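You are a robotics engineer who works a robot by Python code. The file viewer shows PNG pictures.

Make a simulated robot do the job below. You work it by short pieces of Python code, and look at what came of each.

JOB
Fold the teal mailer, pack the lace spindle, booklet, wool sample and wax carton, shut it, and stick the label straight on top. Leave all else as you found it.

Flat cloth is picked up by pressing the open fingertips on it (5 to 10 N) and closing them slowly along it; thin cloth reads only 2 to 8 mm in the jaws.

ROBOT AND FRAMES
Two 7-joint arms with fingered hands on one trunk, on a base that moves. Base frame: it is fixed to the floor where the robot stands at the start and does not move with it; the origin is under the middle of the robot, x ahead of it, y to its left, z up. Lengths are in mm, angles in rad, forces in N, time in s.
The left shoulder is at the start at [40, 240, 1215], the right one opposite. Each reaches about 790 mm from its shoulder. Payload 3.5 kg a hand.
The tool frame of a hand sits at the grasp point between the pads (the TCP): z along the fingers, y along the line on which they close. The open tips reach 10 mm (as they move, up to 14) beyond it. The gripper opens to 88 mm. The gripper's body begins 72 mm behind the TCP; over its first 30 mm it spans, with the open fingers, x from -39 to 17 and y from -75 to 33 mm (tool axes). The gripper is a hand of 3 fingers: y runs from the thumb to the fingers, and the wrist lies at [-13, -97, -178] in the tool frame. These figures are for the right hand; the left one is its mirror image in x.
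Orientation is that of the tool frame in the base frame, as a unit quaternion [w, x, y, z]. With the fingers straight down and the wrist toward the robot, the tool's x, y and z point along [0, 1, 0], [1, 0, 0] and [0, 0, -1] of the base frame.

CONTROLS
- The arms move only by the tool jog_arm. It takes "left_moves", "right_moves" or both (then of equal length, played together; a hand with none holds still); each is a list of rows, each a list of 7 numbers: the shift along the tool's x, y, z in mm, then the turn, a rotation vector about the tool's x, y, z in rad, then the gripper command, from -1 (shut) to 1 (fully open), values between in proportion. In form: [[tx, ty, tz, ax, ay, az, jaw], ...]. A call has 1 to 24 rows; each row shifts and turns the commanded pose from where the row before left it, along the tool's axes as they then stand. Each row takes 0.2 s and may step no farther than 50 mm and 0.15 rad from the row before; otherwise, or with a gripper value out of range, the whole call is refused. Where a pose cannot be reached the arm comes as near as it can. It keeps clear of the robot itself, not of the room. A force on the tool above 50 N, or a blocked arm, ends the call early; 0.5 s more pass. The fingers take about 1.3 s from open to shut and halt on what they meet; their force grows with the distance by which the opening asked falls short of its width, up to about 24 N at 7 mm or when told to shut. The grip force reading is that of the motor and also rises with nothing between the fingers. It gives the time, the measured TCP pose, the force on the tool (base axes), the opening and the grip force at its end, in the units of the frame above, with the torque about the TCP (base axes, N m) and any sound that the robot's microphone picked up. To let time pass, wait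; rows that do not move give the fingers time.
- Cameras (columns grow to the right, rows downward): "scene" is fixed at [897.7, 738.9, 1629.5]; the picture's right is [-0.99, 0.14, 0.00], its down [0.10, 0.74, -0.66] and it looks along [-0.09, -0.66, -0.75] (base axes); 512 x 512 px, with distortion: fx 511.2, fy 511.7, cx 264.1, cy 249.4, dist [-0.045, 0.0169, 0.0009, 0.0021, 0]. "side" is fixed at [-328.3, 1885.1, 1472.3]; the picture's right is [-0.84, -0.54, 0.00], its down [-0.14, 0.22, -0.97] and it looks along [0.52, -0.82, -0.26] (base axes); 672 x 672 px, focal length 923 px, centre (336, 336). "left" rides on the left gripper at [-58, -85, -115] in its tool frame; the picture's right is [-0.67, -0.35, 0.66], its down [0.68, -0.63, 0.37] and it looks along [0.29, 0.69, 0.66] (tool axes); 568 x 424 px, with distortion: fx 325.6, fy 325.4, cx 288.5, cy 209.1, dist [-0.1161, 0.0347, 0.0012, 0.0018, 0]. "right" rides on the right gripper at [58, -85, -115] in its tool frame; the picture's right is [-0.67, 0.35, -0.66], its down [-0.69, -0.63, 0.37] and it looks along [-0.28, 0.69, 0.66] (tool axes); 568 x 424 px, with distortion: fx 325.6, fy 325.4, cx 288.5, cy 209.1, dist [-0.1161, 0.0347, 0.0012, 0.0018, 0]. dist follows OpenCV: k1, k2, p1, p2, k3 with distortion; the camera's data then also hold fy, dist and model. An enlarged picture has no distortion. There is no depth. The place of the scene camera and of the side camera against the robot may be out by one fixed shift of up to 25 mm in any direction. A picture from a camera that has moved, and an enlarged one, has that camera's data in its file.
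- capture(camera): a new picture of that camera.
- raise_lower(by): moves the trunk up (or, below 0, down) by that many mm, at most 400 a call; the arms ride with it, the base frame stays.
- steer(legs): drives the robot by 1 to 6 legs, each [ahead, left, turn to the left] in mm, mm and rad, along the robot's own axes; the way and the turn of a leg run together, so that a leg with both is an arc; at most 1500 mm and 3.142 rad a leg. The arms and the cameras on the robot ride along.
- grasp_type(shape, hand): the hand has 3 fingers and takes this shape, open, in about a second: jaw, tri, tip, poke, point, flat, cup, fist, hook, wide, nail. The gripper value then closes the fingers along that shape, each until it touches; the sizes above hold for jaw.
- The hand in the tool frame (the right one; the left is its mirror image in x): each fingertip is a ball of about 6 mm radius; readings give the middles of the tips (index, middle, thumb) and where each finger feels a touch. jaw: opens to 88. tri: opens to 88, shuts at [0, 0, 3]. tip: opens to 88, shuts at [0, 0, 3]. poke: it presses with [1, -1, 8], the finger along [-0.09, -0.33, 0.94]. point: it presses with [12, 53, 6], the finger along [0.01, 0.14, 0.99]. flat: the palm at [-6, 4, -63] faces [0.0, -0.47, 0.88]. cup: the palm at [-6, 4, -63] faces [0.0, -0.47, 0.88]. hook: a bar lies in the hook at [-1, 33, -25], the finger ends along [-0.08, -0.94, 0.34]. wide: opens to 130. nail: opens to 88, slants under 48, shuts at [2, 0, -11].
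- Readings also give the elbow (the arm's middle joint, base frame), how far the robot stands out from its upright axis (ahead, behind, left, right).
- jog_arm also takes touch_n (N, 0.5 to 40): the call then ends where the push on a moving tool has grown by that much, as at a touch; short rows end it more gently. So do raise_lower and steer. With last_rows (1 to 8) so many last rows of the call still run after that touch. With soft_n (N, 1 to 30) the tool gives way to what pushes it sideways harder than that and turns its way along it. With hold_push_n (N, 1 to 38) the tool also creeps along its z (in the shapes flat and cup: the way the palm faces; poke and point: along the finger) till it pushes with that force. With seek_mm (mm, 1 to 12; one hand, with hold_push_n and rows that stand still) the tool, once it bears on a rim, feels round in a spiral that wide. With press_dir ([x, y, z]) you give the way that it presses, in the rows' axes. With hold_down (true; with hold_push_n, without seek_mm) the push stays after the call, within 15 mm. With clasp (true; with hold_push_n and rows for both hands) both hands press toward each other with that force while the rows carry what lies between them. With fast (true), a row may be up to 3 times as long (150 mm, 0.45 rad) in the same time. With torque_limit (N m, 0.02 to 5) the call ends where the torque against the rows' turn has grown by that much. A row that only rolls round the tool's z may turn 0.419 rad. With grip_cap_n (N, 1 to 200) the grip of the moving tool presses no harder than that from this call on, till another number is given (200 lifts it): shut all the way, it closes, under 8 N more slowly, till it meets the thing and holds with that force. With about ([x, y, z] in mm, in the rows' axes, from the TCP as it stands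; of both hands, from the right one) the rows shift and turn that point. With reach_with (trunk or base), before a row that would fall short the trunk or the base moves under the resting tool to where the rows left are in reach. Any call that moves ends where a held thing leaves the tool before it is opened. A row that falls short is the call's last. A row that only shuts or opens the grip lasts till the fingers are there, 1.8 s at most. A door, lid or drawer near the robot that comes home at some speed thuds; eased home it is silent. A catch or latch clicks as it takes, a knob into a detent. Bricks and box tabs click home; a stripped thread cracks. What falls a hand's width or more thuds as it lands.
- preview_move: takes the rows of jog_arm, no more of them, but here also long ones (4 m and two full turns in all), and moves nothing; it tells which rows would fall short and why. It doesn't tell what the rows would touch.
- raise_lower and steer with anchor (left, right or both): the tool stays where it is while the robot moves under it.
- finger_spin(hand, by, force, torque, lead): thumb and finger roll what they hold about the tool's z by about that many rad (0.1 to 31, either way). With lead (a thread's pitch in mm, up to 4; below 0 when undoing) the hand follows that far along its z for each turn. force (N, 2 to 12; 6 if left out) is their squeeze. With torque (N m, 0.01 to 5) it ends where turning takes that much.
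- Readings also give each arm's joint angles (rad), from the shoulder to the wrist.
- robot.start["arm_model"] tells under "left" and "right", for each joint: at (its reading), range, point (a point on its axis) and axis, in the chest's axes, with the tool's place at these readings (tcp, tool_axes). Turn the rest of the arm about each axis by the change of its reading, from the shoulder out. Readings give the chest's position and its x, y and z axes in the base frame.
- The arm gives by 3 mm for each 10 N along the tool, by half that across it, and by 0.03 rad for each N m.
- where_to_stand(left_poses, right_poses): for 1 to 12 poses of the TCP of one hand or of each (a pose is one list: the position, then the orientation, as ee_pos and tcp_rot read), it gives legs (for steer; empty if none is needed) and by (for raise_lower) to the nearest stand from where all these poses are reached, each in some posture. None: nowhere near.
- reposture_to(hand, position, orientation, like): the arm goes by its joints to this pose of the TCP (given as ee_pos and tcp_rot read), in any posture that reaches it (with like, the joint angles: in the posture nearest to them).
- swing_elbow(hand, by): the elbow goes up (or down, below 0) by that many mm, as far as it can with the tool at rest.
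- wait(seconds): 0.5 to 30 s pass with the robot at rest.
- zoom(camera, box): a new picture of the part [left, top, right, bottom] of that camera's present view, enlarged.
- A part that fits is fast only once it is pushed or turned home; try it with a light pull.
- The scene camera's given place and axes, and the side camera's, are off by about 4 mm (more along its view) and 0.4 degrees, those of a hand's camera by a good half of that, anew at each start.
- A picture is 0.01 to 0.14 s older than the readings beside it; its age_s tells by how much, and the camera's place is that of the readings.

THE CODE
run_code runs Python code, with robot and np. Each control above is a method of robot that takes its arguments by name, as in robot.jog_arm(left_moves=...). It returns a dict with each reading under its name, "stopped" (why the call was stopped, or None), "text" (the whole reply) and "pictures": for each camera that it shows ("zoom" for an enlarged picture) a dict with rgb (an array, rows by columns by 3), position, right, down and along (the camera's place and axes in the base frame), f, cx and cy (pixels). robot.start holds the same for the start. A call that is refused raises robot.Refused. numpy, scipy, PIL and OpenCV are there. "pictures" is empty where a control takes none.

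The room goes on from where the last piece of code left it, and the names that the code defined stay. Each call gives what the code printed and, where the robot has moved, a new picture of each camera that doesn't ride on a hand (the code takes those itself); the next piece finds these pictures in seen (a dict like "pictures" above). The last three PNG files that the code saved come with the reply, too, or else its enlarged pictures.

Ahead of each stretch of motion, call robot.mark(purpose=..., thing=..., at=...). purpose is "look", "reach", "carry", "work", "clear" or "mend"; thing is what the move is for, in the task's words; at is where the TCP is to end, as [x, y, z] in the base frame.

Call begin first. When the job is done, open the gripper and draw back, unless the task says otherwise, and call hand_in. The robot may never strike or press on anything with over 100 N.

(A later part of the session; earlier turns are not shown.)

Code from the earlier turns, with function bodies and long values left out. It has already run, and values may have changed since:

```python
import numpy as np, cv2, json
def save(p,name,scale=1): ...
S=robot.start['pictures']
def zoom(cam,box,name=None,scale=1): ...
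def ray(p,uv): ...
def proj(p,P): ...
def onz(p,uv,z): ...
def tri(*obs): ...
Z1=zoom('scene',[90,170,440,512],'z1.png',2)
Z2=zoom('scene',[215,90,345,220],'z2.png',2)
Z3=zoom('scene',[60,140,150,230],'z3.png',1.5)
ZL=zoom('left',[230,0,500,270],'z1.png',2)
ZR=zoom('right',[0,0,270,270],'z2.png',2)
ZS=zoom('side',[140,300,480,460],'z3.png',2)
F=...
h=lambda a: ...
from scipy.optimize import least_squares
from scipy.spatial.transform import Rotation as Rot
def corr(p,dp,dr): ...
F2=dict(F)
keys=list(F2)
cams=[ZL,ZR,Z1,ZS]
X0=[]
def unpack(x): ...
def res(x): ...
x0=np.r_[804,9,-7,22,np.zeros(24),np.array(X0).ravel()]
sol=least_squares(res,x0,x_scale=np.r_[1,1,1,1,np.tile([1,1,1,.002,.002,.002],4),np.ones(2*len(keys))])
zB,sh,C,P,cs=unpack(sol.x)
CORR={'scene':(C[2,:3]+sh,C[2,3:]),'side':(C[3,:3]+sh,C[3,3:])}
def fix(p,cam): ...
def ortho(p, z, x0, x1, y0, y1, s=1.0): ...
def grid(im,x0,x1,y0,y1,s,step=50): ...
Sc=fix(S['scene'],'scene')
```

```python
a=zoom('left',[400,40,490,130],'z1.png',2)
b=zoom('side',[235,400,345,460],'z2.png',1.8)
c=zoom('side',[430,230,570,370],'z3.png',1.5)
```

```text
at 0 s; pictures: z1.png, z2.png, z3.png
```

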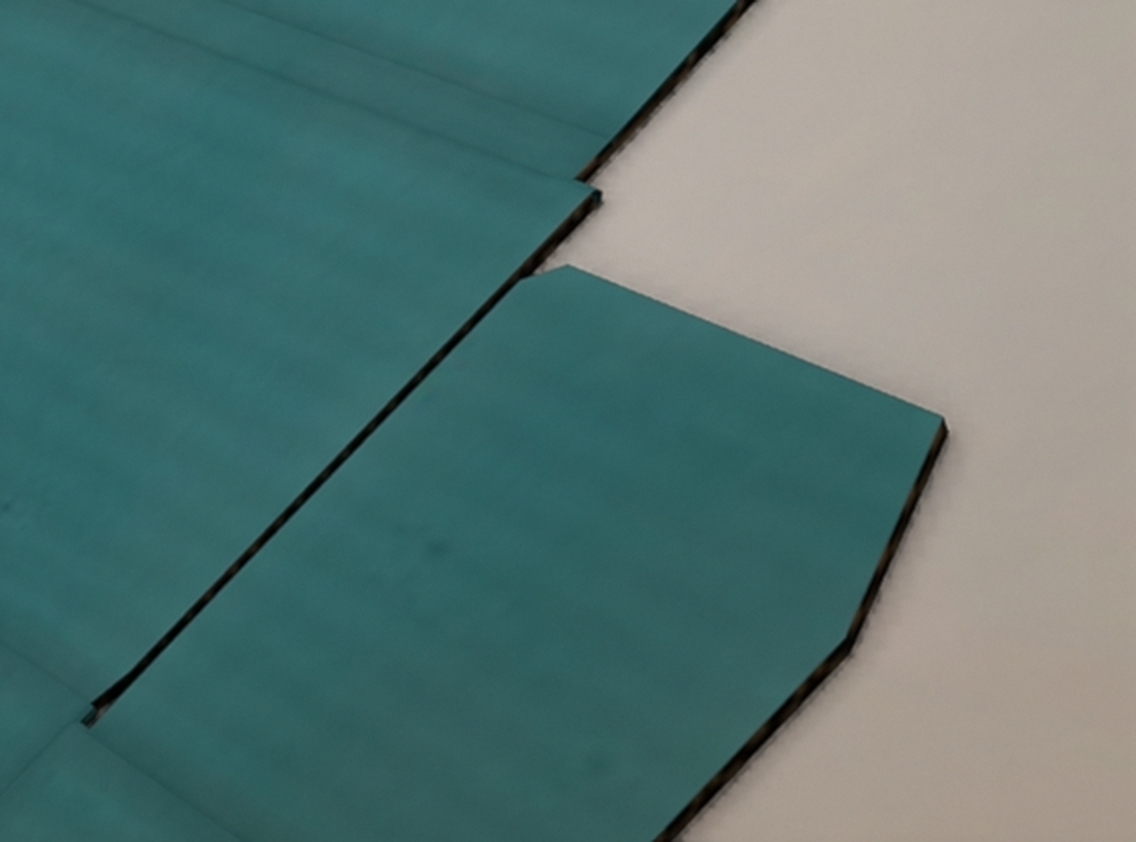

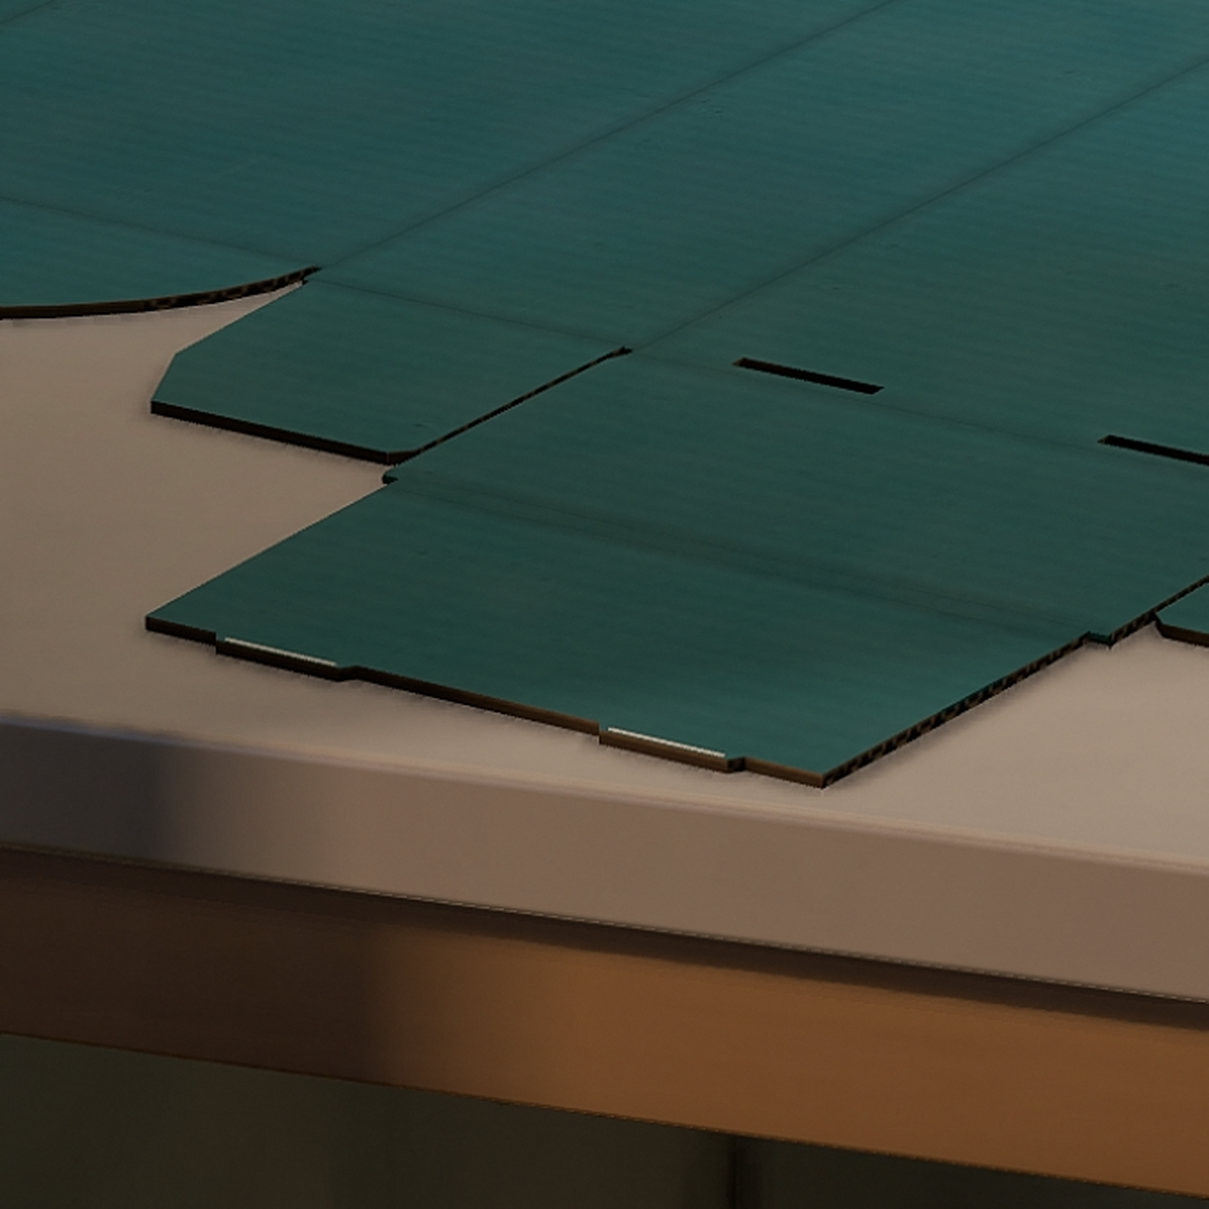

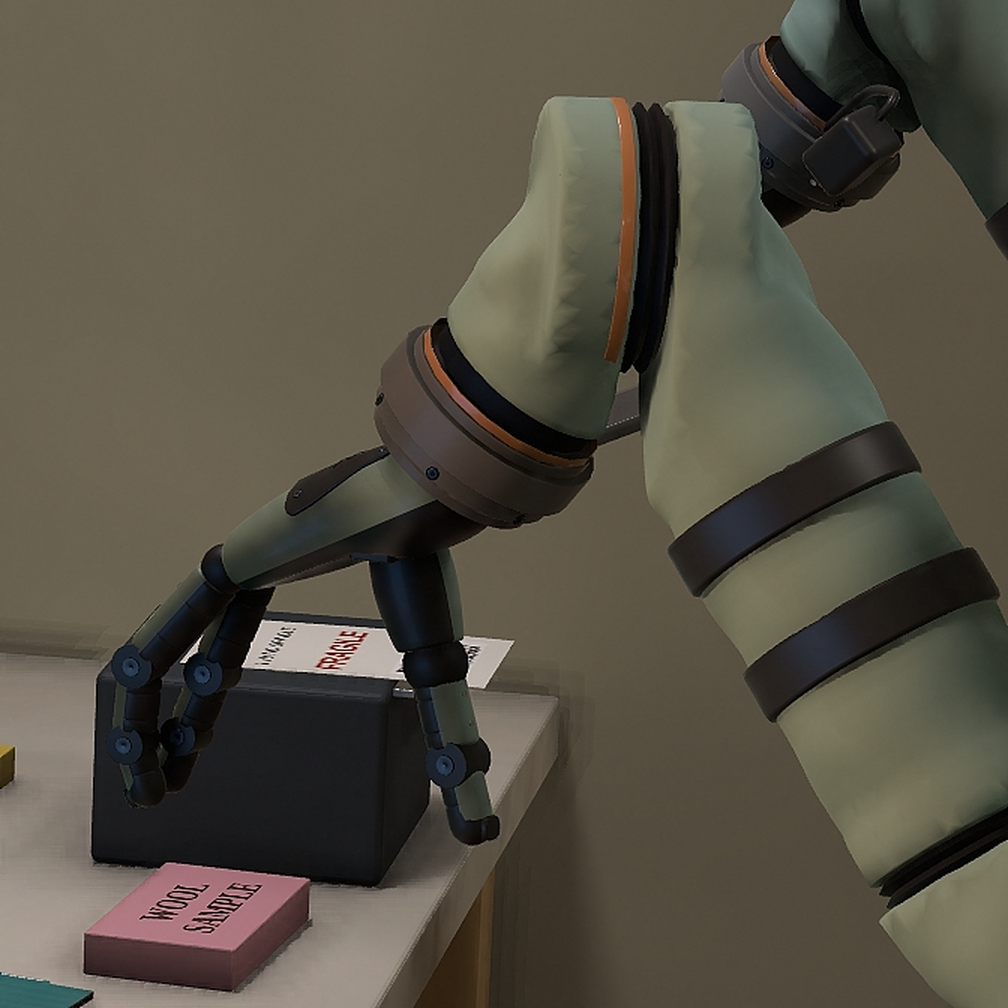

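```python
a=zoom('left',[200,170,310,250],'z1.png',1.6)
b=zoom('scene',[330,0,512,250],'z2.png',2)
c=zoom('side',[400,300,672,672],'z3.png',1.5)
```

```text
at 0 s; pictures: z1.png, z2.png, z3.png
```

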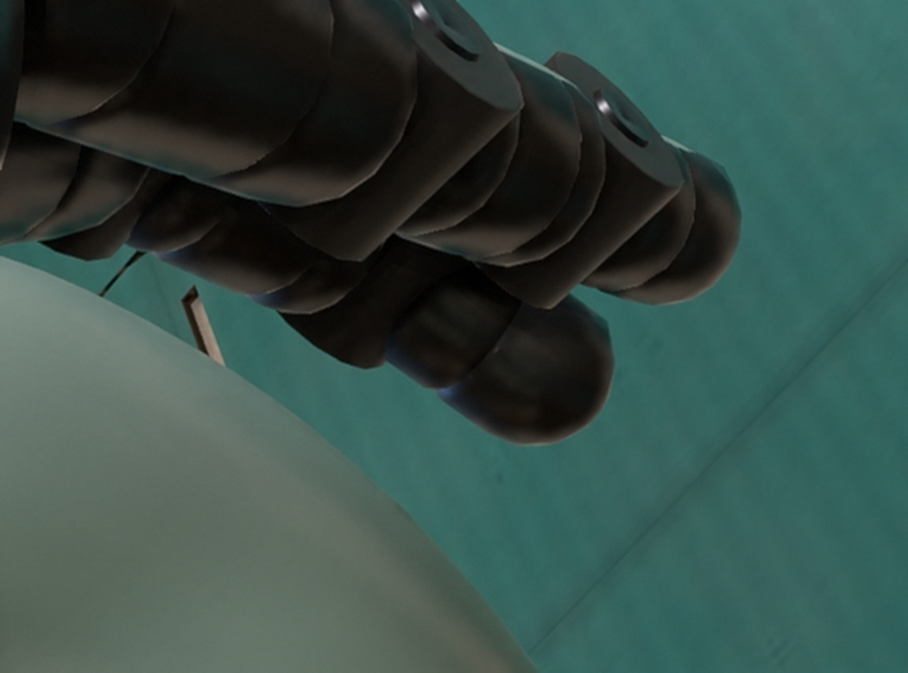

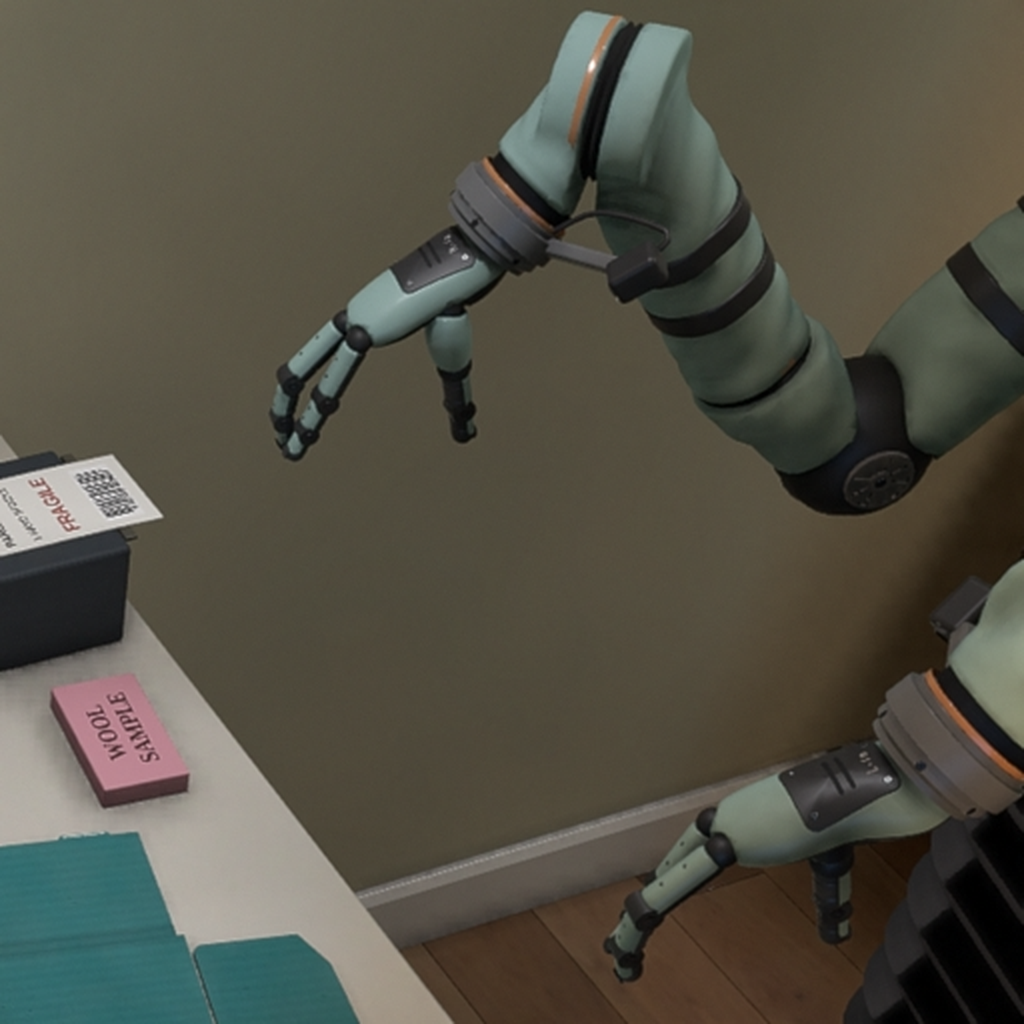

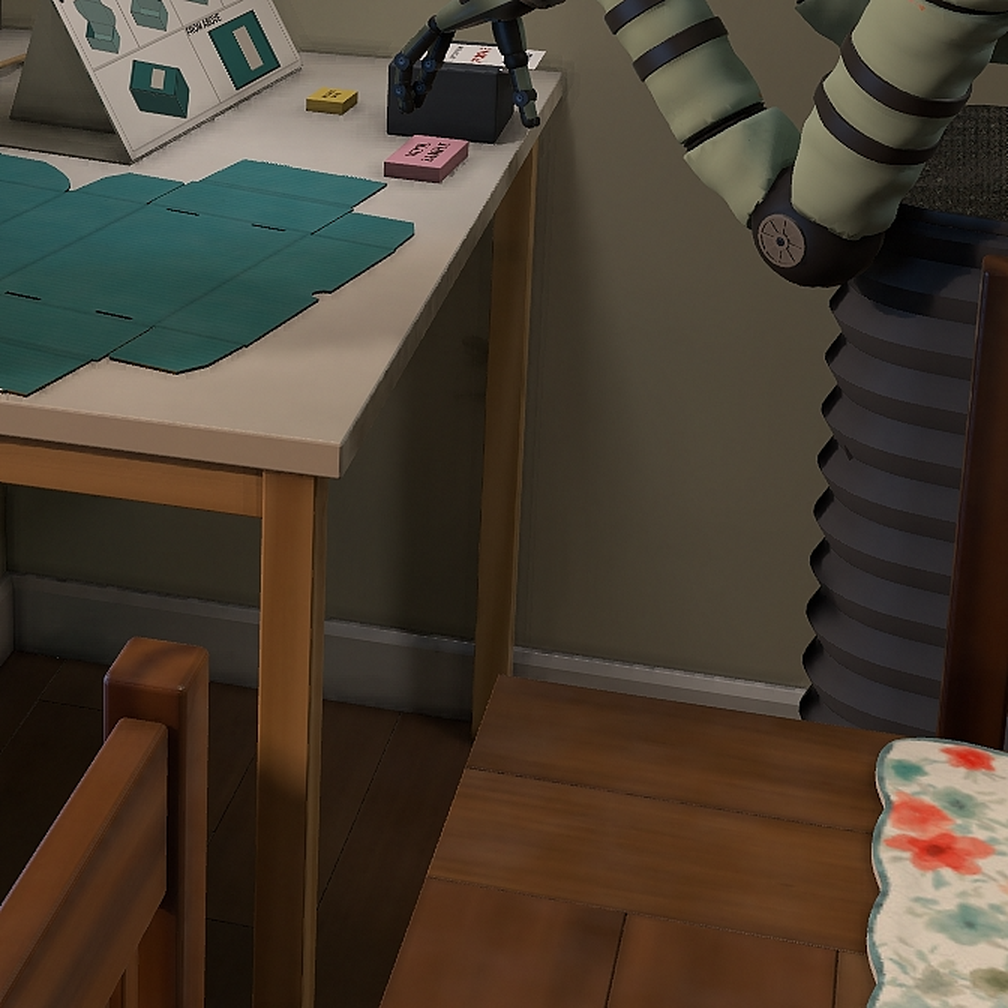

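```python
import time
Sc=fix(S['scene'],'scene'); Sd=fix(S['side'],'side')
Z1c=fix(Z1,'scene'); ZSc=fix(ZS,'side'); Z2c=fix(Z2,'scene'); Z3c=fix(Z3,'scene')
ZT=800.5
print('card top left',tri((Sc,(124.5,45)),(ZSc,h((624,181)))))
print('card bottom left',tri((Z1c,h((384,197))),(ZSc,h((826,591)))))
print('card bottom right',onz(ZSc,h((1072,455)),ZT+2))
print('card base back left',onz(Z1c,h((139,239)),ZT+2))
print('table front left',onz(ZSc,h((1130,1003)),ZT),'front right',onz(Z2c,h((468,40)),ZT))
print('table back left',onz(ZSc,h((0,862)),ZT), 'wall corner',onz(ZSc,h((636,398)),ZT))
print('dining corner',onz(Sd,(535,483),750))
s3=lambda a:(a[0]/1.5,a[1]/1.5)
print('whorl front centre',tri((Z3c,s3((333,505))),(ZSc,h((594,464)))))
print('spindle tip',onz(Z3c,s3((258,187)),ZT+4))
for nm,pts,z in [('wool',[(628,607),(788,577),(896,771),(731,805)],ZT+18),('wax',[(90,430),(203,410),(239,496),(124,516)],ZT+16),('label',[(437,222),(747,152),(846,274),(528,349)],ZT+82)]:
    print(nm,[onz(Z2c,h(p),z) for p in pts])
print('wool bottom',onz(Z2c,h((729,838)),ZT),onz(Z2c,h((893,806)),ZT))
print('wax bottom',onz(Z2c,h((127,546)),ZT),onz(Z2c,h((240,527)),ZT))
print('disp bottom',onz(Z2c,h((476,588)),ZT),onz(Z2c,h((768,515)),ZT),onz(Z2c,h((341,390)),ZT))
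for nm,p in [('a',(122,765)),('b',(237,774)),('c',(164,835)),('d',(45,826))]: print('booklet',onz(ZSc,h(p),ZT+4))
print(tri((Z1c,h((300,838))),(ZSc,h((237,774)))),tri((Z1c,h((181,891))),(ZSc,h((122,765)))))
def Rq(q): return Rot.from_quat([q[1],q[2],q[3],q[0]]).as_matrix()
def qR(R):
    q=Rot.from_matrix(R).as_quat(); return [float(q[3]),float(q[0]),float(q[1]),float(q[2])]
RD=np.array([[0,1,0],[1,0,0],[0,0,-1.]])
def Rax(ax,deg): return Rot.from_rotvec(np.radians(deg)*np.array(ax,float)/np.linalg.norm(ax)).as_matrix()
def pose(p,R): return [float(v) for v in p]+qR(R)
for hand in('left','right'):
  for R in (RD,Rax([0,1,0],-25)@RD,Rax([0,0,1],-45)@Rax([0,1,0],-25)@RD):
    r=robot.where_to_stand(**{hand+'_poses':[pose([1180,-235,822],R)]}); print(hand,r['text'])
```

```text
card top left (array([1074.44, -198.86, 1113.44]), [85.5, 85.5])
card bottom left (array([892.26, -80.31, 803.82]), [1.0, 1.0])
card bottom right [ 930.26 -493.55  802.5 ]
card base back left [1082.31  -60.32  802.5 ]
table front left [409.95 415.7  800.5 ] front right [ 687.21 -640.82  800.5 ]
table back left [997.97 572.16 800.5 ] wall corner [1315.91 -471.32  800.5 ]
dining corner [243.18 277.95 750.  ]
whorl front centre (array([1171.43, -210.61,  822.64]), [0.2, 0.2])
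spindle tip [1213.1  -382.23  804.5 ]
wool [array([ 688.5 , -272.49,  818.5 ]), array([ 634.23, -280.88,  818.5 ]), array([ 619.59, -183.43,  818.5 ]), array([ 673.23, -174.57,  818.5 ])]
wax [array([ 853.2, -391. ,  816.5]), array([ 814.05, -397.23,  816.5 ]), array([ 806.85, -348.63,  816.5 ]), array([ 845.79, -342.9 ,  816.5 ])]
label [array([ 733.71, -400.11,  882.5 ]), array([ 624.09, -427.44,  882.5 ]), array([ 605.39, -353.82,  882.5 ]), array([ 714.6 , -326.55,  882.5 ])]
wool bottom [ 671.8  -179.18  800.5 ] [ 617.97 -187.16  800.5 ]
wax bottom [ 845.17 -347.31  800.5 ] [ 806.52 -352.58  800.5 ]
disp bottom [ 732.28 -310.39  800.5 ] [ 628.72 -336.13  800.5 ] [ 763.41 -424.19  800.5 ]
booklet [1042.14  429.95  804.5 ]
booklet [977.56 406.16 804.5 ]
booklet [945.59 502.31 804.5 ]
booklet [1008.76  526.81  804.5 ]
(array([975.05, 410.27, 805.96]), [0.9, 0.9]) (array([1041.38,  430.81,  804.89]), [0.0, 0.0])
left legs: [[450.0, -300.0, 0.0], [0.0, 0.0, -0.262]]
by: -200.0
left legs: [[450.0, -225.0, 0.0], [0.0, 0.0, -0.262]]
by: -200.0
left legs: [[450.0, -225.0, 0.0], [0.0, 0.0, -0.262]]
by: -200.0
right legs: [[450.0, -75.0, 0.0], [0.0, 0.0, 0.262]]
by: -200.0
right legs: [[375.0, 0.0, 0.0], [0.0, 0.0, 0.262]]
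by: -200.0
right legs: [[450.0, -75.0, 0.0], [0.0, 0.0, 0.262]]
by: -200.0
at 0 s; pictures: scene, side
```

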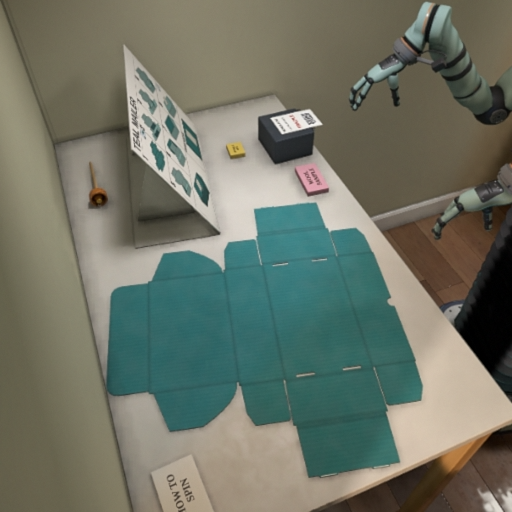

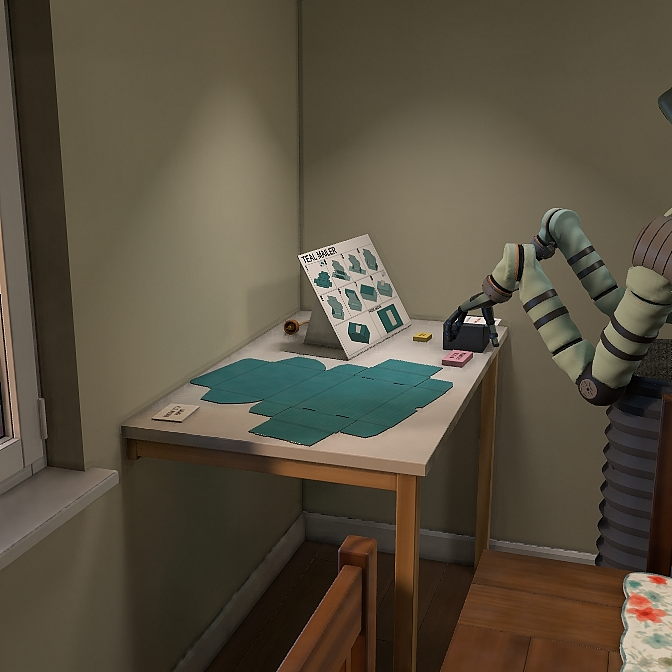

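```python
Zc=fix(zoom('scene',[90,30,240,180],'z1.png',2),'scene')
Zb=fix(zoom('scene',[380,200,512,400],'z2.png',2),'scene')
print('card top left',tri((Sc,(129.5,149)),(ZSc,h((624,181)))))
print('card top right',tri((Sc,(124.5,45)),(ZSc,h((899,95)))))
print('dining corner',onz(Sd,(487,549),750))
AM=robot.start['arm_model']
def fk(hand,q,chestp=None,chestR=None):
    m=AM[hand]; R=np.eye(3); t=np.zeros(3); pts=[]
    for i in range(7):
        a=np.array(m['axis'][i]); p=np.array(m['point'][i])
        pts.append(R@p+t)
        Ri=Rot.from_rotvec(a/np.linalg.norm(a)*(q[i]-m['at'][i])).as_matrix()
        t=t+R@(p-Ri@p); R=R@Ri
    tcp=R@np.array(m['tcp'])+t; Rt=R@np.array(m['tool_axes']).T
    pts=np.array(pts)
    if chestp is not None:
        tcp=chestR@tcp+chestp; Rt=chestR@Rt; pts=pts@chestR.T+chestp
    return tcp,Rt,pts
st=robot.start
cp=np.array(st['chest position']); cR=np.array(st['chest axes']).T
for hd in('left','right'):
    t,R,pts=fk(hd,st[hd+'_joint angles'],cp,cR); print(t,st[hd+'_ee_pos']); print(R); print(pts)
    print('upper',np.linalg.norm(pts[3]-pts[1]),'fore',np.linalg.norm(pts[5]-pts[3]),'hand',np.linalg.norm(t-pts[5]))
for u in (597,603): print('column edge',[ray(Sd,(u,520))])
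o,d=ray(Sd,(600,500)); n=np.array([-d[1],d[0]]); n/=np.linalg.norm(n); print('column radius',n@(o[:2]-[2.4,-1]))
o,d=ray(Sd,(606,430)); n=np.array([-d[1],d[0]]); n/=np.linalg.norm(n); print('column radius',n@(o[:2]-[2.4,-1]), o+d*(np.linalg.norm(o[:2])/np.linalg.norm(d[:2])))
```

```text
card top left (array([1045.8 ,  -71.57, 1062.75]), [1.4, 1.4])
card top right (array([1078.19, -481.17, 1065.08]), [0.1, 0.1])
dining corner [213.21 573.25 750.  ]
[446.35 128.52 970.91] [449.4, 129.0, 968.4]
[[ 0.  1.  0.]
 [ 1. -0.  0.]
 [ 0.  0. -1.]]
[[  31.37  172.9  1214.13]
 [  39.46  239.8  1215.16]
 [  65.88  223.86 1130.23]
 [ 154.03  179.68  941.67]
 [ 231.09  161.85  995.95]
 [ 349.42  141.18 1148.73]
 [ 382.55  141.16 1104.84]]
upper 302.5527859055783 fore 287.27978840772164 hand 202.91601330914094
[ 505.25 -255.89  993.78] [508.3, -257.0, 991.9]
[[ 0.  1. -0.]
 [ 1. -0.  0.]
 [ 0. -0. -1.]]
[[  31.38 -173.1  1214.05]
 [  42.27 -239.6  1216.32]
 [  84.67 -245.81 1136.82]
 [ 208.99 -261.69  964.84]
 [ 288.18 -265.53 1018.84]
 [ 408.32 -268.78 1171.64]
 [ 441.41 -268.71 1127.73]]
upper 302.5274919049808 fore 287.3107961932723 hand 202.9697165476854
column edge [(array([-324.66, 1873.78, 1488.43]), array([ 0.24, -0.87, -0.43]))]
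column edge [(array([-324.66, 1873.78, 1488.43]), array([ 0.24, -0.87, -0.43]))]
column radius 183.78166648244618
column radius 183.38309130384187 [181.16  40.59 796.01]
at 0 s; pictures: z1.png, z2.png
```

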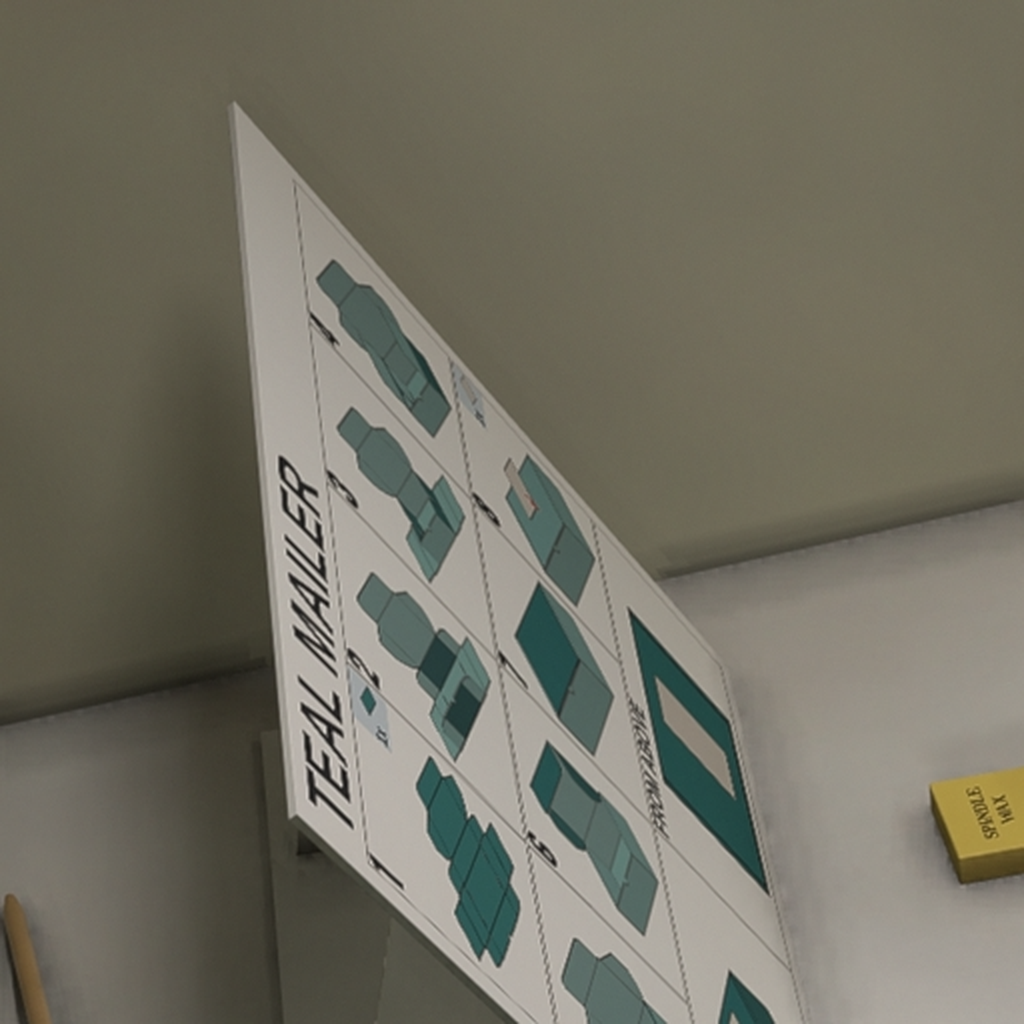

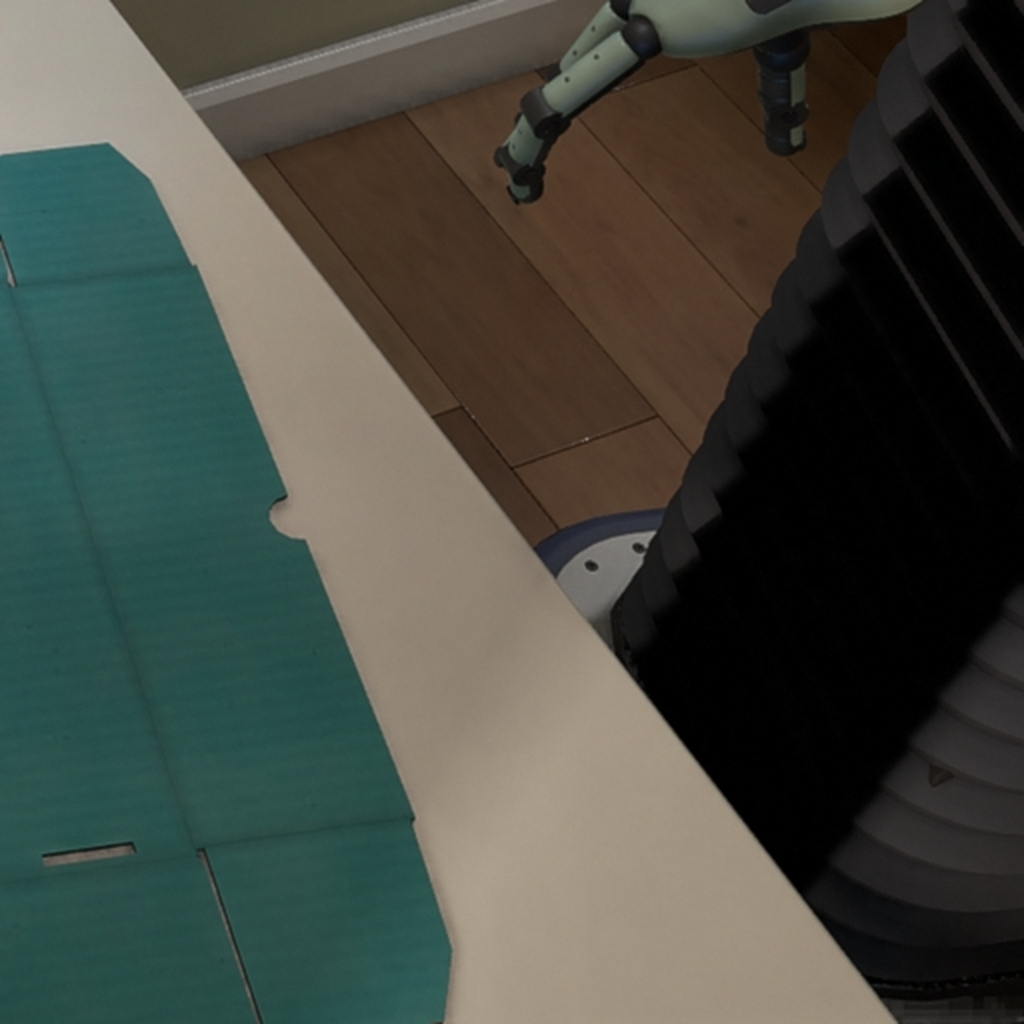

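```python
t0=time.time()
def wts(hand,p,R):
    r=robot.where_to_stand(**{hand+'_poses':[pose(p,R)]}); return r
r=wts('right',[600,-240,820],RD); print(r.keys(), r['text'], time.time()-t0)
for z in (820,950,1100):
    for x in (660,700,730,760,800,850):
        r=wts('right',[x,-240,z],RD); print(z,x,r['text'].replace('\n',' '))
r=robot.preview_move(right_moves=[[0,250,170,0,0,0,1]]); print(r['text'])
```

```text
dict_keys(['stopped', 'text', 'legs', 'by', 'pictures']) legs: []
by: -100.0 0.2395632266998291
820 660 legs: [] by: -200.0
820 700 legs: [[75.0, 0.0, 0.0]] by: -100.0
820 730 legs: [[75.0, 0.0, 0.0]] by: -200.0
820 760 legs: [[75.0, 0.0, 0.0]] by: -200.0
820 800 legs: [[150.0, 0.0, 0.0]] by: -200.0
820 850 legs: [[225.0, 0.0, 0.0]] by: -100.0
950 660 legs: [[75.0, 0.0, 0.0]] by: 0.0
950 700 legs: [[75.0, 0.0, 0.0]] by: -100.0
950 730 legs: [[150.0, 0.0, 0.0]] by: 0.0
950 760 legs: [[150.0, 0.0, 0.0]] by: -100.0
950 800 legs: [[225.0, 0.0, 0.0]] by: 0.0
950 850 legs: [[225.0, 0.0, 0.0]] by: -100.0
1100 660 legs: [[75.0, 0.0, 0.0]] by: 0.0
1100 700 legs: [[150.0, 0.0, 0.0]] by: 0.0
1100 730 legs: [[150.0, 0.0, 0.0]] by: 0.0
1100 760 legs: [[150.0, 0.0, 0.0]] by: 0.0
1100 800 legs: [[225.0, 0.0, 0.0]] by: 0.0
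1100 850 legs: [[300.0, 0.0, 0.0]] by: 0.0
right hand would fall short: row 1 (row 1: the arm is stretched; short by 61.0 mm and 0.0 rad; the last pose is in reach with the trunk moved by -200.0 mm; with reach_with the robot looks for a place from which the rows are in reach)
right fingertips at the last pose, as now bent (base frame): [[806.0, -251.0, 822.0], [807.0, -265.0, 821.0], [707.0, -256.0, 823.0]]
at 0 s; pictures: scene, side
```

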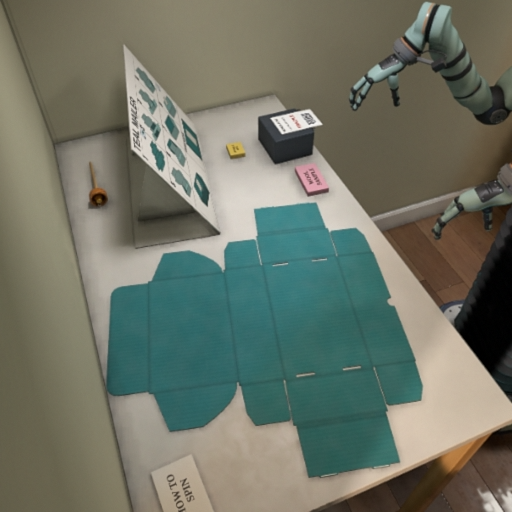

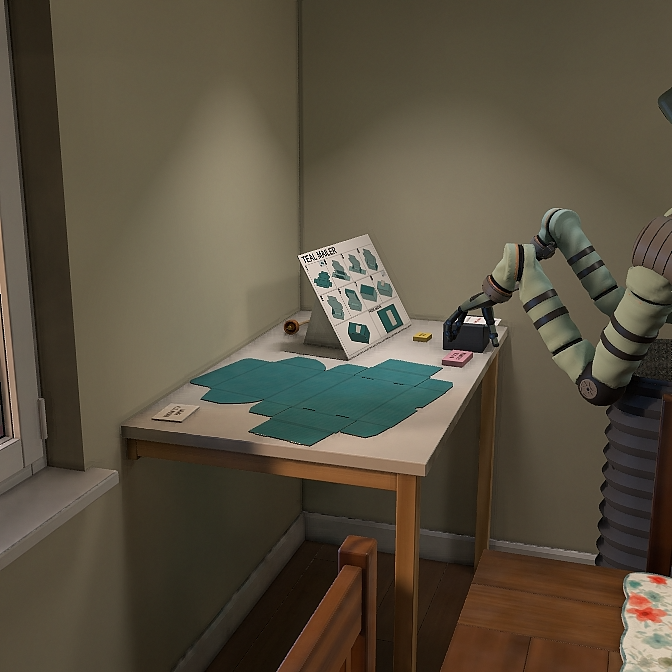

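```python
for dy in (280,310,340,380):
    r=robot.preview_move(right_moves=[[0,dy,170,0,0,0,1]]); print(508+dy,r['text'].split('\n')[0])
print(r.keys())
for dy in (200,240,280):
    r=robot.preview_move(right_moves=[[0,dy,-20,0,0,0,1]]); print(508+dy,r['text'].split('\n')[0])
```

```text
788 right hand would fall short: row 1 (row 1: the arm is stretched; short by 89.0 mm and 0.0 rad; the last pose is in reach with the trunk moved by -250.0 mm; with reach_with the robot looks for a place from which the rows are in reach)
818 right hand would fall short: row 1 (row 1: the arm is stretched; short by 118.0 mm and 0.0 rad; the last pose is in reach with the trunk moved by -200.0 mm; with reach_with the robot looks for a place from which the rows are in reach)
848 right hand would fall short: row 1 (row 1: the arm is stretched; short by 146.0 mm and 0.0 rad; the last pose is in reach with the trunk moved by -250.0 mm; with reach_with the robot looks for a place from which the rows are in reach)
888 right hand would fall short: row 1 (row 1: the arm is stretched; short by 184.0 mm and 0.0 rad; no clear posture reaches the last pose from here; it does with the base 200.0 mm ahead and 0.0 to the left and the trunk moved by -150.0; with reach_with the robot looks for a place from which the rows are in reach)
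dict_keys(['stopped', 'text', 'right hand would fall short', 'right fingertips at the last pose, as now bent (base frame)', 'pictures'])
708 every row is in reach
748 right hand would fall short: row 1 (row 1: the arm is stretched; short by 9.0 mm and 0.0 rad; the last pose is in reach with the trunk moved by -50.0 mm; with reach_with the robot looks for a place from which the rows are in reach)
788 right hand would fall short: row 1 (row 1: the arm is stretched; short by 48.0 mm and 0.0 rad; the last pose is in reach with the trunk moved by -200.0 mm; with reach_with the robot looks for a place from which the rows are in reach)
at 0 s; pictures: scene, side
```

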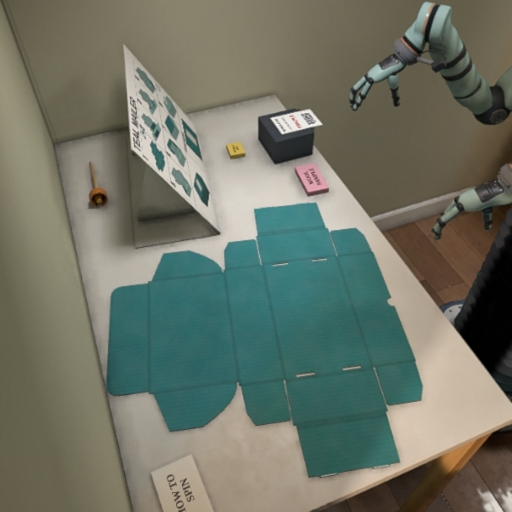

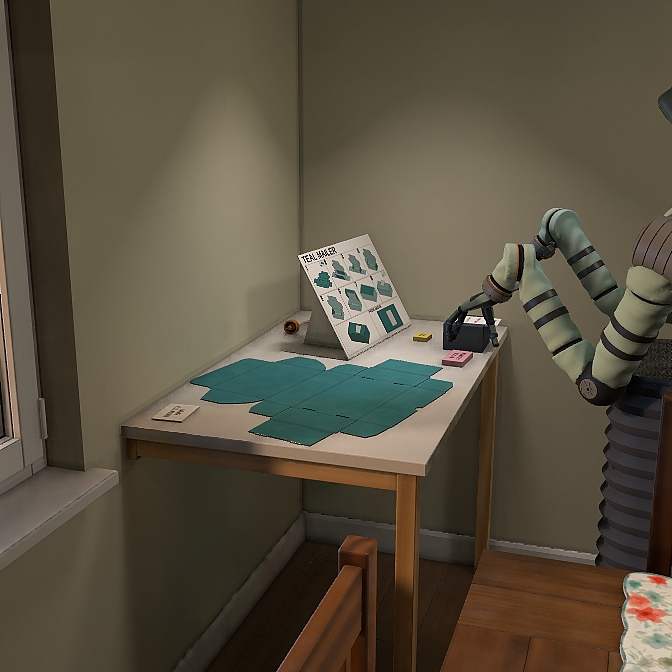

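```python
for z in (100,150,200,250): print(z,onz(Zb,h((533,552)),z),onz(Zb,h((600,513)),z),onz(Zb,h((665,510)),z))
print('leg',onz(ZSc,h((1095,1050)),775))
def ik(hand,p,R,q0,cp,cR,w=0.02):
    lo,hi=np.array(AM[hand]['range']).T
    def f(q):
        t,Rt,_=fk(hand,q,cp,cR)
        return np.r_[(t-p)/100,Rot.from_matrix(Rt@R.T).as_rotvec()*2,w*(q-q0)]
    s=least_squares(f,np.clip(q0,lo+0.03,hi-0.03),bounds=(lo+0.02,hi-0.02))
    t,Rt,pts=fk(hand,s.x,cp,cR)
    return s.x,np.linalg.norm(t-p),np.degrees(np.linalg.norm(Rot.from_matrix(Rt@R.T).as_rotvec())),pts
Zax=[0,0,1]; Yax=[0,1,0]; Xax=[1,0,0]
def HR(yaw=0,tilt=0,roll=0):
    # yaw about base z; tilt>0 leans the fingers ahead (wrist lower); roll>0 leans fingers to the left
    return Rax(Zax,yaw)@Rax(Xax,roll)@Rax(Yax,-tilt)@RD
tests=[('right',[585,110,812],HR(1,10)),('right',[680,110,870],HR(1,10)),('left',[735,220,812],HR(-20,0)),
('right',[850,-25,812],HR(90,10)),('right',[850,-25,812],HR(60,10)),('right',[850,-30,830],HR(-90,-45)),('right',[730,-125,812],HR(91,10)),('right',[730,60,850],HR(91,0)),
('left',[717,445,812],HR(-89,10)),('left',[840,350,812],HR(-89,10)),('left',[720,260,850],HR(-89,0)),('right',[860,160,1080],HR(0,30))]
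for base in ([250,150],[230,130]):
  for dz in (0,-60):
    print(base,dz)
    cp2=cp+[base[0]-2.4,base[1]+1,dz]
    for hd,p,R in tests:
        q,e,a,pts=ik(hd,np.array(p,float),R,np.array(st[hd+'_joint angles']),cp2,cR,0.005)
        print(hd,p,round(e,1),round(a,1),q,'elbow',pts[3].round(),'sw',round(np.linalg.norm(pts[5]-pts[1])))
```

```text
100 [ 116.84 -269.36  100.  ] [  55.83 -296.39  100.  ] [   7.56 -292.84  100.  ]
150 [ 142.14 -237.2   150.  ] [  83.1  -263.36  150.  ] [  36.4  -259.93  150.  ]
200 [ 167.43 -205.05  200.  ] [ 110.37 -230.33  200.  ] [  65.23 -227.01  200.  ]
250 [ 192.73 -172.89  250.  ] [ 137.64 -197.29  250.  ] [  94.06 -194.09  250.  ]
leg [424.78 422.04 775.  ]
[250, 150] 0
right [585, 110, 812] 0.0 0.0 [ 0.06  0.23 -0.89  2.05 -0.03 -1.62  1.4 ] elbow [ 295. -135.  915.] sw 354
right [680, 110, 870] 0.0 0.0 [ 0.28  0.09 -0.65  1.96  0.18 -1.71  1.22] elbow [365. -94. 923.] sw 376
left [735, 220, 812] 0.0 0.0 [ 0.37  0.06 -0.35  1.63  0.51 -1.46  0.56] elbow [397. 392. 933.] sw 444
right [850, -25, 812] 16.7 4.7 [ 1.15  0.38 -1.05  0.2   2.61 -1.45 -1.47] elbow [ 572. -116. 1099.] sw 590
right [850, -25, 812] 0.0 0.0 [ 0.82  0.14  0.35  0.79  1.17 -1.48 -0.9 ] elbow [ 516. -106. 1014.] sw 564
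right [850, -30, 830] 0.0 0.0 [ 1.01  0.11  0.34  0.63  0.65 -1.88  2.14] elbow [ 552.  -81. 1061.] sw 576
right [730, -125, 812] 0.0 0.0 [ 0.67  0.19  0.6   1.01  1.61 -2.47 -0.88] elbow [ 481. -138.  987.] sw 541
right [730, 60, 850] 0.0 0.0 [ 0.63 -0.05  0.14  1.35  1.39 -2.23 -0.55] elbow [463. -56. 971.] sw 494
left [717, 445, 812] 0.0 0.0 [ 0.62  0.21  0.61  1.08  1.68 -2.52 -0.83] elbow [468. 447. 979.] sw 533
left [840, 350, 812] 12.5 3.5 [ 1.13  0.41 -0.92  0.19  2.52 -1.51 -1.46] elbow [ 570.  430. 1098.] sw 590
left [720, 260, 850] 0.0 0.0 [ 0.58 -0.04  0.16  1.43  1.42 -2.29 -0.51] elbow [451. 364. 962.] sw 481
right [860, 160, 1080] 0.0 0.0 [ 0.93 -0.   -0.43  1.56  0.16 -1.62  1.17] elbow [ 526.  -34. 1032.] sw 458
[250, 150] -60
right [585, 110, 812] 0.0 0.0 [ 0.1   0.17 -0.86  2.21  0.1  -1.87  1.38] elbow [ 307. -119.  854.] sw 315
right [680, 110, 870] 0.0 0.0 [ 0.34  0.02 -0.59  2.07  0.31 -1.96  1.22] elbow [384. -73. 869.] sw 349
left [735, 220, 812] 0.0 0.0 [ 0.42  0.02 -0.29  1.77  0.6  -1.71  0.62] elbow [409. 378. 878.] sw 417
right [850, -25, 812] 5.3 1.5 [ 1.23  0.26  0.85  0.19  0.87 -1.81 -1.3 ] elbow [ 583. -119. 1067.] sw 590
right [850, -25, 812] 0.0 0.0 [ 0.81  0.13  0.34  1.02  1.21 -1.69 -0.67] elbow [ 513. -104.  952.] sw 541
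right [850, -30, 830] 0.0 0.0 [ 1.04  0.03  0.51  0.86  0.65 -2.2   2.25] elbow [ 552.  -61. 1002.] sw 558
right [730, -125, 812] 0.0 0.0 [ 0.66  0.23  0.51  1.2   1.98 -2.74 -0.47] elbow [ 480. -148.  928.] sw 517
right [730, 60, 850] 0.0 0.0 [ 0.69 -0.05  0.16  1.47  1.59 -2.5  -0.26] elbow [478. -52. 922.] sw 474
left [717, 445, 812] 0.0 0.0 [ 0.59  0.29  0.47  1.26  2.04 -2.69 -0.46] elbow [464. 469. 921.] sw 508
left [840, 350, 812] 1.1 0.3 [ 1.19  0.31  0.64  0.2   1.1  -1.85 -1.28] elbow [ 580.  433. 1065.] sw 590
left [720, 260, 850] 0.0 0.0 [ 0.64 -0.02  0.15  1.55  1.66 -2.53 -0.2 ] elbow [468. 367. 913.] sw 460
right [860, 160, 1080] 0.0 0.0 [ 1.05 -0.03 -0.35  1.57  0.26 -1.76  1.15] elbow [ 544.  -20. 1001.] sw 456
[230, 130] 0
right [585, 110, 812] 0.0 0.0 [ 0.13  0.17 -0.89  1.96 -0.02 -1.63  1.42] elbow [ 297. -136.  915.] sw 374
right [680, 110, 870] 0.0 0.0 [ 0.35  0.05 -0.65  1.85  0.17 -1.69  1.23] elbow [366. -99. 930.] sw 399
left [735, 220, 812] 0.0 0.0 [ 0.41  0.08 -0.29  1.57  0.55 -1.43  0.49] elbow [389. 376. 938.] sw 455
right [850, -25, 812] 25.4 7.0 [ 1.18  0.35 -1.16  0.2   2.68 -1.36 -1.48] elbow [ 554. -125. 1102.] sw 590
right [850, -25, 812] 0.0 0.0 [ 0.94  0.15  0.34  0.56  1.14 -1.35 -1.  ] elbow [ 521. -120. 1044.] sw 580
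right [850, -30, 830] 2.3 0.6 [ 1.23  0.14  0.5   0.19  0.38 -1.56  2.01] elbow [ 563.  -96. 1123.] sw 590
right [730, -125, 812] 0.0 0.0 [ 0.73  0.2   0.56  0.92  1.52 -2.34 -0.97] elbow [ 476. -154.  999.] sw 552
right [730, 60, 850] 0.0 0.0 [ 0.71 -0.06  0.13  1.22  1.32 -2.12 -0.62] elbow [462. -69. 985.] sw 514
left [717, 445, 812] 0.0 0.0 [ 0.71  0.29  0.63  0.88  1.58 -2.41 -0.98] elbow [ 471.  445. 1003.] sw 556
left [840, 350, 812] 23.3 6.5 [ 1.14  0.44 -1.07  0.2   2.65 -1.46 -1.5 ] elbow [ 550.  418. 1101.] sw 590
left [720, 260, 850] 0.0 0.0 [ 0.64 -0.01  0.21  1.33  1.42 -2.27 -0.57] elbow [449. 353. 973.] sw 497
right [860, 160, 1080] 0.0 0.0 [ 1.01 -0.03 -0.44  1.41  0.13 -1.54  1.19] elbow [ 517.  -40. 1050.] sw 484
[230, 130] -60
right [585, 110, 812] 0.0 0.0 [ 0.17  0.12 -0.85  2.12  0.11 -1.87  1.39] elbow [ 308. -121.  855.] sw 338
right [680, 110, 870] 0.0 0.0 [ 0.41 -0.01 -0.58  1.96  0.29 -1.93  1.23] elbow [383. -80. 877.] sw 374
left [735, 220, 812] 0.0 0.0 [ 0.45  0.04 -0.22  1.71  0.63 -1.68  0.55] elbow [401. 364. 884.] sw 428
right [850, -25, 812] 13.9 3.9 [ 1.25  0.37 -0.97  0.2   2.55 -1.53 -1.34] elbow [ 565. -127. 1069.] sw 590
right [850, -25, 812] 0.0 0.0 [ 0.89  0.13  0.32  0.86  1.17 -1.58 -0.73] elbow [ 511. -117.  972.] sw 557
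right [850, -30, 830] 0.0 0.0 [ 1.14  0.1   0.37  0.61  0.69 -2.01  2.24] elbow [ 550.  -90. 1033.] sw 577
right [730, -125, 812] 0.0 0.0 [ 0.74  0.18  0.57  1.12  1.81 -2.68 -0.57] elbow [ 478. -148.  940.] sw 528
right [730, 60, 850] 0.0 0.0 [ 0.76 -0.07  0.16  1.35  1.47 -2.38 -0.36] elbow [473. -62. 936.] sw 494
left [717, 445, 812] 0.0 0.0 [ 0.7   0.3   0.58  1.09  1.94 -2.72 -0.55] elbow [469. 449. 942.] sw 532
left [840, 350, 812] 12.0 3.4 [ 1.21  0.46 -0.82  0.19  2.47 -1.64 -1.35] elbow [ 560.  420. 1069.] sw 590
left [720, 260, 850] 0.0 0.0 [ 0.7   0.01  0.22  1.45  1.64 -2.53 -0.27] elbow [463. 353. 924.] sw 477
right [860, 160, 1080] 0.0 0.0 [ 1.12 -0.04 -0.36  1.42  0.22 -1.67  1.17] elbow [ 532.  -29. 1020.] sw 482
at 0 s; pictures: none, as the robot has not moved
```

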